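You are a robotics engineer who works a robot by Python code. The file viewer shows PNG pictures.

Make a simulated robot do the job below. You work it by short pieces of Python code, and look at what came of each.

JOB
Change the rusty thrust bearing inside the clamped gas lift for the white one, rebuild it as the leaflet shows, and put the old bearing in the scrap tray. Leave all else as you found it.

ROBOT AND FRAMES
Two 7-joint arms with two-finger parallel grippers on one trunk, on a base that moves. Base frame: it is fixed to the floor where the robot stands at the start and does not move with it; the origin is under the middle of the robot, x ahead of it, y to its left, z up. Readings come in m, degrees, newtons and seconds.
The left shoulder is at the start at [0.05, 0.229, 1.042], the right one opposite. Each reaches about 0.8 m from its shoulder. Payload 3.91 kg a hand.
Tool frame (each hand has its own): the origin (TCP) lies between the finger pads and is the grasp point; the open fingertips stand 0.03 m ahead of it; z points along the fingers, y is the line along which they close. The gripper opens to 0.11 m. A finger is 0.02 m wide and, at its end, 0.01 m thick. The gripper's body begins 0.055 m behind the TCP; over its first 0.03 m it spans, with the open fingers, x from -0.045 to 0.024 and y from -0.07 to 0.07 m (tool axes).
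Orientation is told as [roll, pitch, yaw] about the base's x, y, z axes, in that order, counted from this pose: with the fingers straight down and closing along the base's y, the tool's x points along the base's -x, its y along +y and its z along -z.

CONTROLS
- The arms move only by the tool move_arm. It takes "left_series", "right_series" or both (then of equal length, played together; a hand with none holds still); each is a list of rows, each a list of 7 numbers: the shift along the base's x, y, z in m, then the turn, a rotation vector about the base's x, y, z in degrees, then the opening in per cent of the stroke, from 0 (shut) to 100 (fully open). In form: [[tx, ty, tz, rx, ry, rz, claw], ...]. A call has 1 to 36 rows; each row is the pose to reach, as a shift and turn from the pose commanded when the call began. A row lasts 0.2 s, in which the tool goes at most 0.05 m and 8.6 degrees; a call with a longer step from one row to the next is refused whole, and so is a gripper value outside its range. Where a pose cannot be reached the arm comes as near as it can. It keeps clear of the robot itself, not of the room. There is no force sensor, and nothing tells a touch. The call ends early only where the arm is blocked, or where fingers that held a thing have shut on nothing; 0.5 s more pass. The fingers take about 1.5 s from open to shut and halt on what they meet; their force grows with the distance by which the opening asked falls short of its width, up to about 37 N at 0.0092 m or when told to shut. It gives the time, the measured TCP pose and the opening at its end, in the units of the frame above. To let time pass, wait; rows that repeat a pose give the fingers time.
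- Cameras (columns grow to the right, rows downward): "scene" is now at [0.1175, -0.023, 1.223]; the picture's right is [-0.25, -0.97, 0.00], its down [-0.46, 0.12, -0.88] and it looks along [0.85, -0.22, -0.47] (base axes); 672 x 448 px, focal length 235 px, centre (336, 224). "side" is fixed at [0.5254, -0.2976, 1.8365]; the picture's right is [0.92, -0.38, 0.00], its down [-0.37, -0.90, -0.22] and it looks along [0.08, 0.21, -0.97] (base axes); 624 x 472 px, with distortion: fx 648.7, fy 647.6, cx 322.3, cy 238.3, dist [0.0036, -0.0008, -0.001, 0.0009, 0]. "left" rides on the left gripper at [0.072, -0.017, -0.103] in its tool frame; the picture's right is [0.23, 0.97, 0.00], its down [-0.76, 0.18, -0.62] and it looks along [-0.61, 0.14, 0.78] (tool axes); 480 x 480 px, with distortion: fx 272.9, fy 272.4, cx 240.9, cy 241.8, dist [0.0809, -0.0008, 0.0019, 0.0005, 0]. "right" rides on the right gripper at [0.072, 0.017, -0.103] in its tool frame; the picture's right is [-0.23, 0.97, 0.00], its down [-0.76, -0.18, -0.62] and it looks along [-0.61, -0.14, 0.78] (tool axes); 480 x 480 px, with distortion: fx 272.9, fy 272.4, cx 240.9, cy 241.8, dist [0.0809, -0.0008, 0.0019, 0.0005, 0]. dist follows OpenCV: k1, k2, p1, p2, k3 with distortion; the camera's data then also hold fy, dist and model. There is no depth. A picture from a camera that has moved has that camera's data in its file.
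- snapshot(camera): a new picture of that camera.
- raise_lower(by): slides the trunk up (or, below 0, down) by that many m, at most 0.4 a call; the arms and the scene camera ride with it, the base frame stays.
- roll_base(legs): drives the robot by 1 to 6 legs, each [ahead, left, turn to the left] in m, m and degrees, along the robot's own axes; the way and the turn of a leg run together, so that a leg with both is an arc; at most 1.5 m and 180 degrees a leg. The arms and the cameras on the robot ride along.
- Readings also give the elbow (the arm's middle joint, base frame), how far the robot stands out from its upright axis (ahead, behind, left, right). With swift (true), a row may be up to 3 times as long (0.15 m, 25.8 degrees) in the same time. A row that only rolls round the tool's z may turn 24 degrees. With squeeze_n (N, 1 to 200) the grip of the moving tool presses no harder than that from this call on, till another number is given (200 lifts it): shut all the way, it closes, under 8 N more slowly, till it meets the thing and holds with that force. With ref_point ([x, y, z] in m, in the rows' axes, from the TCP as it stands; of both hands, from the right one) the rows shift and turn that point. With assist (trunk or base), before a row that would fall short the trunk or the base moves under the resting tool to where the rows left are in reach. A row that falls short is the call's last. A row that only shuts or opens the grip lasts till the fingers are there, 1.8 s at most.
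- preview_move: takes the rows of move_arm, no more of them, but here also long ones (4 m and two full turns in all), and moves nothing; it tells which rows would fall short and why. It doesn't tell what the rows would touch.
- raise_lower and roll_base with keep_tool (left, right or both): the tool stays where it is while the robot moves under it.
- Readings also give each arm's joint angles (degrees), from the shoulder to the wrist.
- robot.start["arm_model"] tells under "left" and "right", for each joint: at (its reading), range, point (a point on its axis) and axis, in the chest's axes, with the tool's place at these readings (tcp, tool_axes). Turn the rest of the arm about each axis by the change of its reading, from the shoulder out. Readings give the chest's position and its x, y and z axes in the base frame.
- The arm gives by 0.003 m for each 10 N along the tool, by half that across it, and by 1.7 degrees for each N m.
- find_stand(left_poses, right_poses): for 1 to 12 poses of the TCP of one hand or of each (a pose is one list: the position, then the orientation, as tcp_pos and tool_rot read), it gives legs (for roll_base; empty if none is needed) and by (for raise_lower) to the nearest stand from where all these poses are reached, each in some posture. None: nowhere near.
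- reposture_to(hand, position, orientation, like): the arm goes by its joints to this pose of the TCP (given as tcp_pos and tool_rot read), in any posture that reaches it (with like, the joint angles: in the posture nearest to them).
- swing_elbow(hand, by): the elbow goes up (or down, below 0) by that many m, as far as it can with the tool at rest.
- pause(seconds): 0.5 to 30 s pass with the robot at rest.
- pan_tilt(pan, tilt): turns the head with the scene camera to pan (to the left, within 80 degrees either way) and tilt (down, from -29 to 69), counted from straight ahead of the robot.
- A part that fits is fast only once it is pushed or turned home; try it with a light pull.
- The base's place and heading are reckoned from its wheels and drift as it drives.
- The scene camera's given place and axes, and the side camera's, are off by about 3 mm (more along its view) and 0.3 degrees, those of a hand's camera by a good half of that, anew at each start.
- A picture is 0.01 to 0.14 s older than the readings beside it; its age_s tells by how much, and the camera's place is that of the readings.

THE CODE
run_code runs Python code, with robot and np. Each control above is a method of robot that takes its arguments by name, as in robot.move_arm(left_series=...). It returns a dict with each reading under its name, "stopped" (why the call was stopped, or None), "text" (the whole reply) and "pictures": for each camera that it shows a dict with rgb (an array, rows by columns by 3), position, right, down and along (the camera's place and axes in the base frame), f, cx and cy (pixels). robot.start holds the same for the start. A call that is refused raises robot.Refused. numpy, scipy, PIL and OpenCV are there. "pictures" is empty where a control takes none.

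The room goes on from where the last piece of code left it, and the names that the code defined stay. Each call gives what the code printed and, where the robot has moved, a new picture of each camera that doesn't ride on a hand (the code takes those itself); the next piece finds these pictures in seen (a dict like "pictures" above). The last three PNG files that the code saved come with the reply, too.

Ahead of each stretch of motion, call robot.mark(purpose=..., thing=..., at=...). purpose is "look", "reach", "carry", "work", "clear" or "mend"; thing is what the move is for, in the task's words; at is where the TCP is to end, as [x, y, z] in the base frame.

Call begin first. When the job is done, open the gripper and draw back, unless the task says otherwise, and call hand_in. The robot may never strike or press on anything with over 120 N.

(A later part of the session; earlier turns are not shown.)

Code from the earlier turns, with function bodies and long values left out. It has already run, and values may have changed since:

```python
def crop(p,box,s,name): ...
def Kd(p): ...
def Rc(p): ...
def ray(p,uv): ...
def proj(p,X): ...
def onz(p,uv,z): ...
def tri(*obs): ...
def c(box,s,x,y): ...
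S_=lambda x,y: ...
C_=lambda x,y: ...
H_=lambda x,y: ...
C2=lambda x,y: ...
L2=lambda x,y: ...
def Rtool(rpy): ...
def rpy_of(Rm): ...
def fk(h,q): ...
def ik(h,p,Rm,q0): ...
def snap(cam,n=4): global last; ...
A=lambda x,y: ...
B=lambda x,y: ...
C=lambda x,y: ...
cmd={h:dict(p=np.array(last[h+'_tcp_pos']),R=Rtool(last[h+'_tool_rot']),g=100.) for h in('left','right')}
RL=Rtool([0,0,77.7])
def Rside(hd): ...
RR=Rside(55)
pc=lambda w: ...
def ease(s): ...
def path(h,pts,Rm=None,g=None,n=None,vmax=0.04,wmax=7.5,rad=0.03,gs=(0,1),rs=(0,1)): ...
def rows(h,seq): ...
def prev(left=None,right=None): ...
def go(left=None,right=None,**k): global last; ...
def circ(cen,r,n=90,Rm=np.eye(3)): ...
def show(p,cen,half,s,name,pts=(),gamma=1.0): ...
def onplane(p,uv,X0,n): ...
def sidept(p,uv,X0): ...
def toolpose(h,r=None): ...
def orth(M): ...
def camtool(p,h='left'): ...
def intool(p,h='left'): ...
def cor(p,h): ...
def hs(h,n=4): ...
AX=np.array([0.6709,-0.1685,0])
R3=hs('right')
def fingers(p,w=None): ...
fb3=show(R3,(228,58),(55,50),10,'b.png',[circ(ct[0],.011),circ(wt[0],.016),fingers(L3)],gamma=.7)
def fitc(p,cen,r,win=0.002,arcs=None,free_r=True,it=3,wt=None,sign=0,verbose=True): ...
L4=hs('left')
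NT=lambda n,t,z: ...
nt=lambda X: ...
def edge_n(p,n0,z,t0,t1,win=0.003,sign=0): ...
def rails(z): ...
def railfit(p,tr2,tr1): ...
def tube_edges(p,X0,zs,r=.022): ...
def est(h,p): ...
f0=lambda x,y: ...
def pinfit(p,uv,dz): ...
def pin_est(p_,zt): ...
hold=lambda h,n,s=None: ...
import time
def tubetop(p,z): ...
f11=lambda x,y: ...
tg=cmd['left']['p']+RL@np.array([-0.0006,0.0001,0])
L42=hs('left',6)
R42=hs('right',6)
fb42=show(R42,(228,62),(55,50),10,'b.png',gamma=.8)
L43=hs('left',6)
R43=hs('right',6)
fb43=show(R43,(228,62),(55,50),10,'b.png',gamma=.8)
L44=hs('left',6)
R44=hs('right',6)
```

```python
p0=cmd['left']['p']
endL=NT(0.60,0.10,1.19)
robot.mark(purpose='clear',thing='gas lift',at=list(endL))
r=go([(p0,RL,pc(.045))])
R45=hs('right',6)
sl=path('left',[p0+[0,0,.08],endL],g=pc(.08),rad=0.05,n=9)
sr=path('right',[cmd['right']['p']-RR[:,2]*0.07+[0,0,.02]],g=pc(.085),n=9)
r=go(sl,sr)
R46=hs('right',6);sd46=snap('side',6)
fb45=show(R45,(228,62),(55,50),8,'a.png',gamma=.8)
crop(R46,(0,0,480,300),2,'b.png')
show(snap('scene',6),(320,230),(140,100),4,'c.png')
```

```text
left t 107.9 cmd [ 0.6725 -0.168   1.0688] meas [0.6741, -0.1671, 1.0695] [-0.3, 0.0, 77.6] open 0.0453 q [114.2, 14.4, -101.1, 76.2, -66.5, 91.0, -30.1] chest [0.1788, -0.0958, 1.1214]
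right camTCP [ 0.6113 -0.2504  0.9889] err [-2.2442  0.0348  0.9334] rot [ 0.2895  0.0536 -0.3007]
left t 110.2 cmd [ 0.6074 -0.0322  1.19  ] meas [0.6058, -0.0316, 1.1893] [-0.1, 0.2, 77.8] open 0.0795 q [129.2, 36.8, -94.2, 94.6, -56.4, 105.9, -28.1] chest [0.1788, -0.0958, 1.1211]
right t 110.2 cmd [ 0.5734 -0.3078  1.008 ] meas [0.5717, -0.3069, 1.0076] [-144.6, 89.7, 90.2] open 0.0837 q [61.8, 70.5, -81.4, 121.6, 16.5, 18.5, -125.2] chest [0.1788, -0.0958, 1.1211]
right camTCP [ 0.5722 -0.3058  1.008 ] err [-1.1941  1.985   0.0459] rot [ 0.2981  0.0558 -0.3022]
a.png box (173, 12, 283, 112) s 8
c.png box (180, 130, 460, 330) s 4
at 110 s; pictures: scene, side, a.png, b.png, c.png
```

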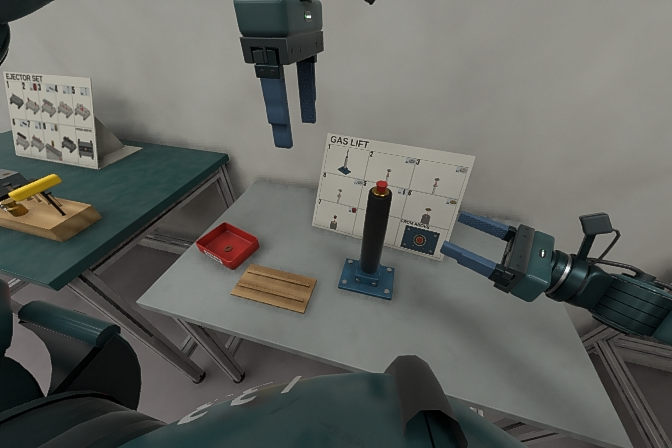

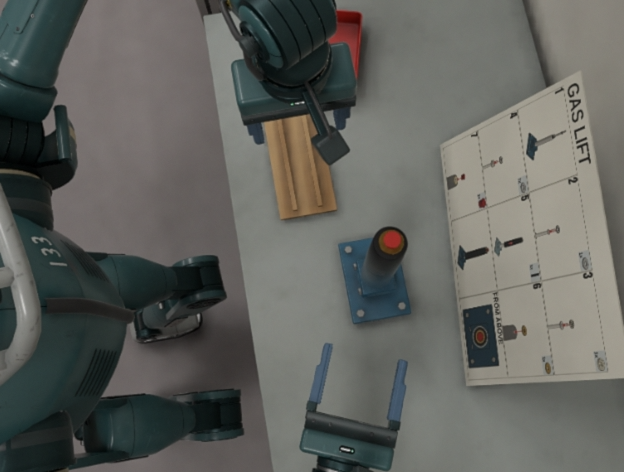

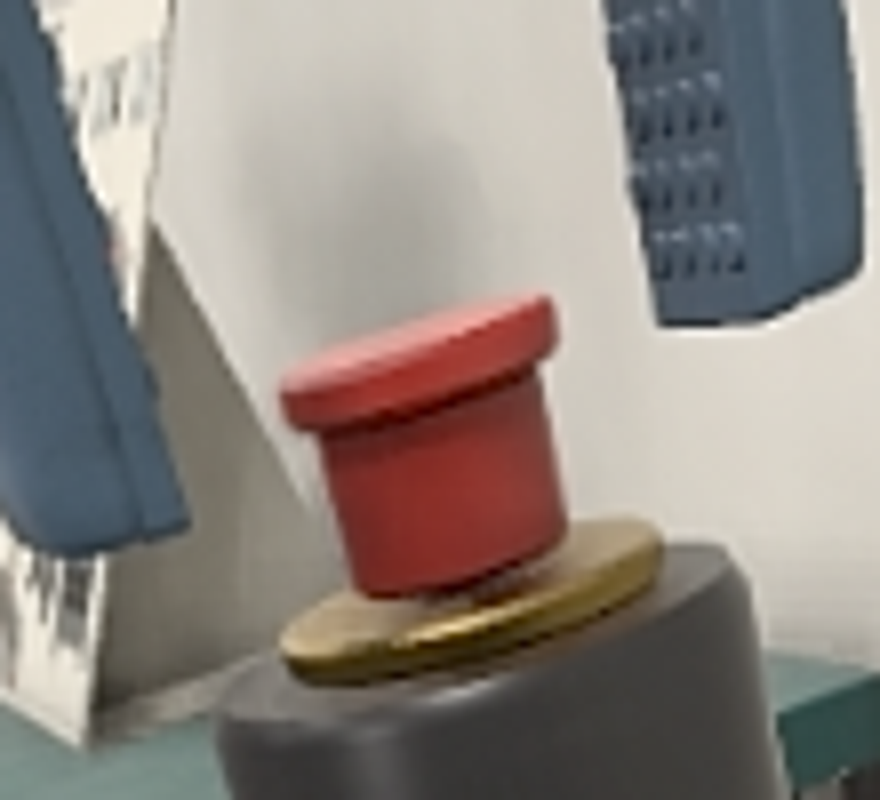

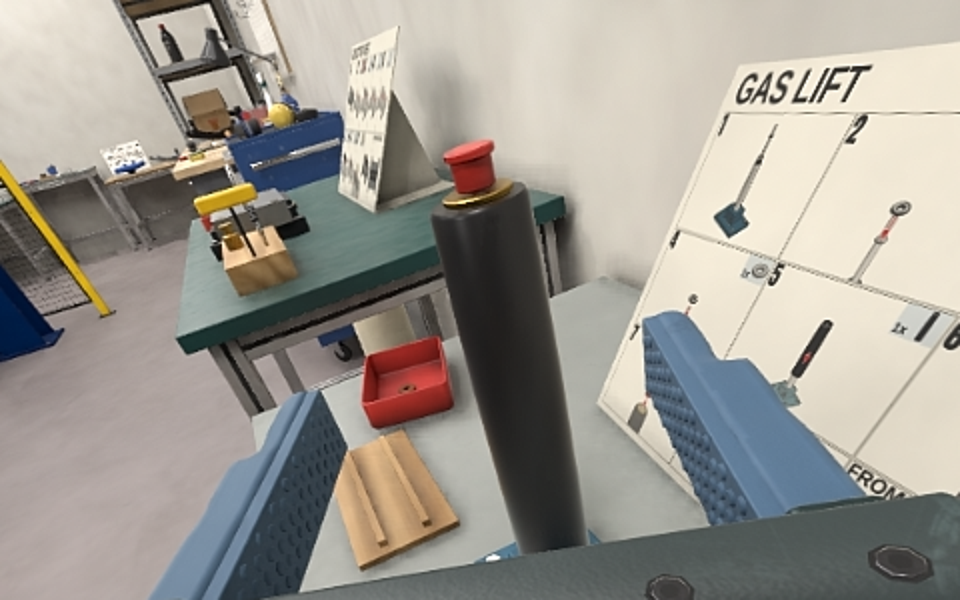

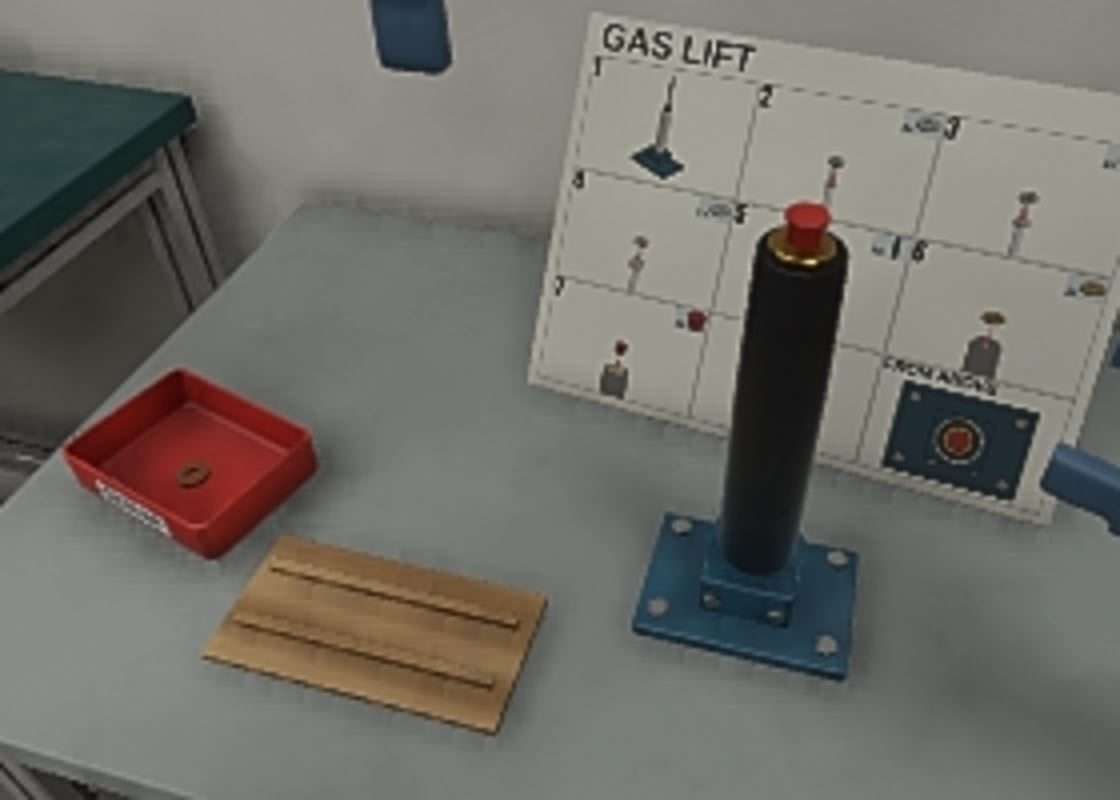

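Request:
hand_in()

```text
Handed in.
```

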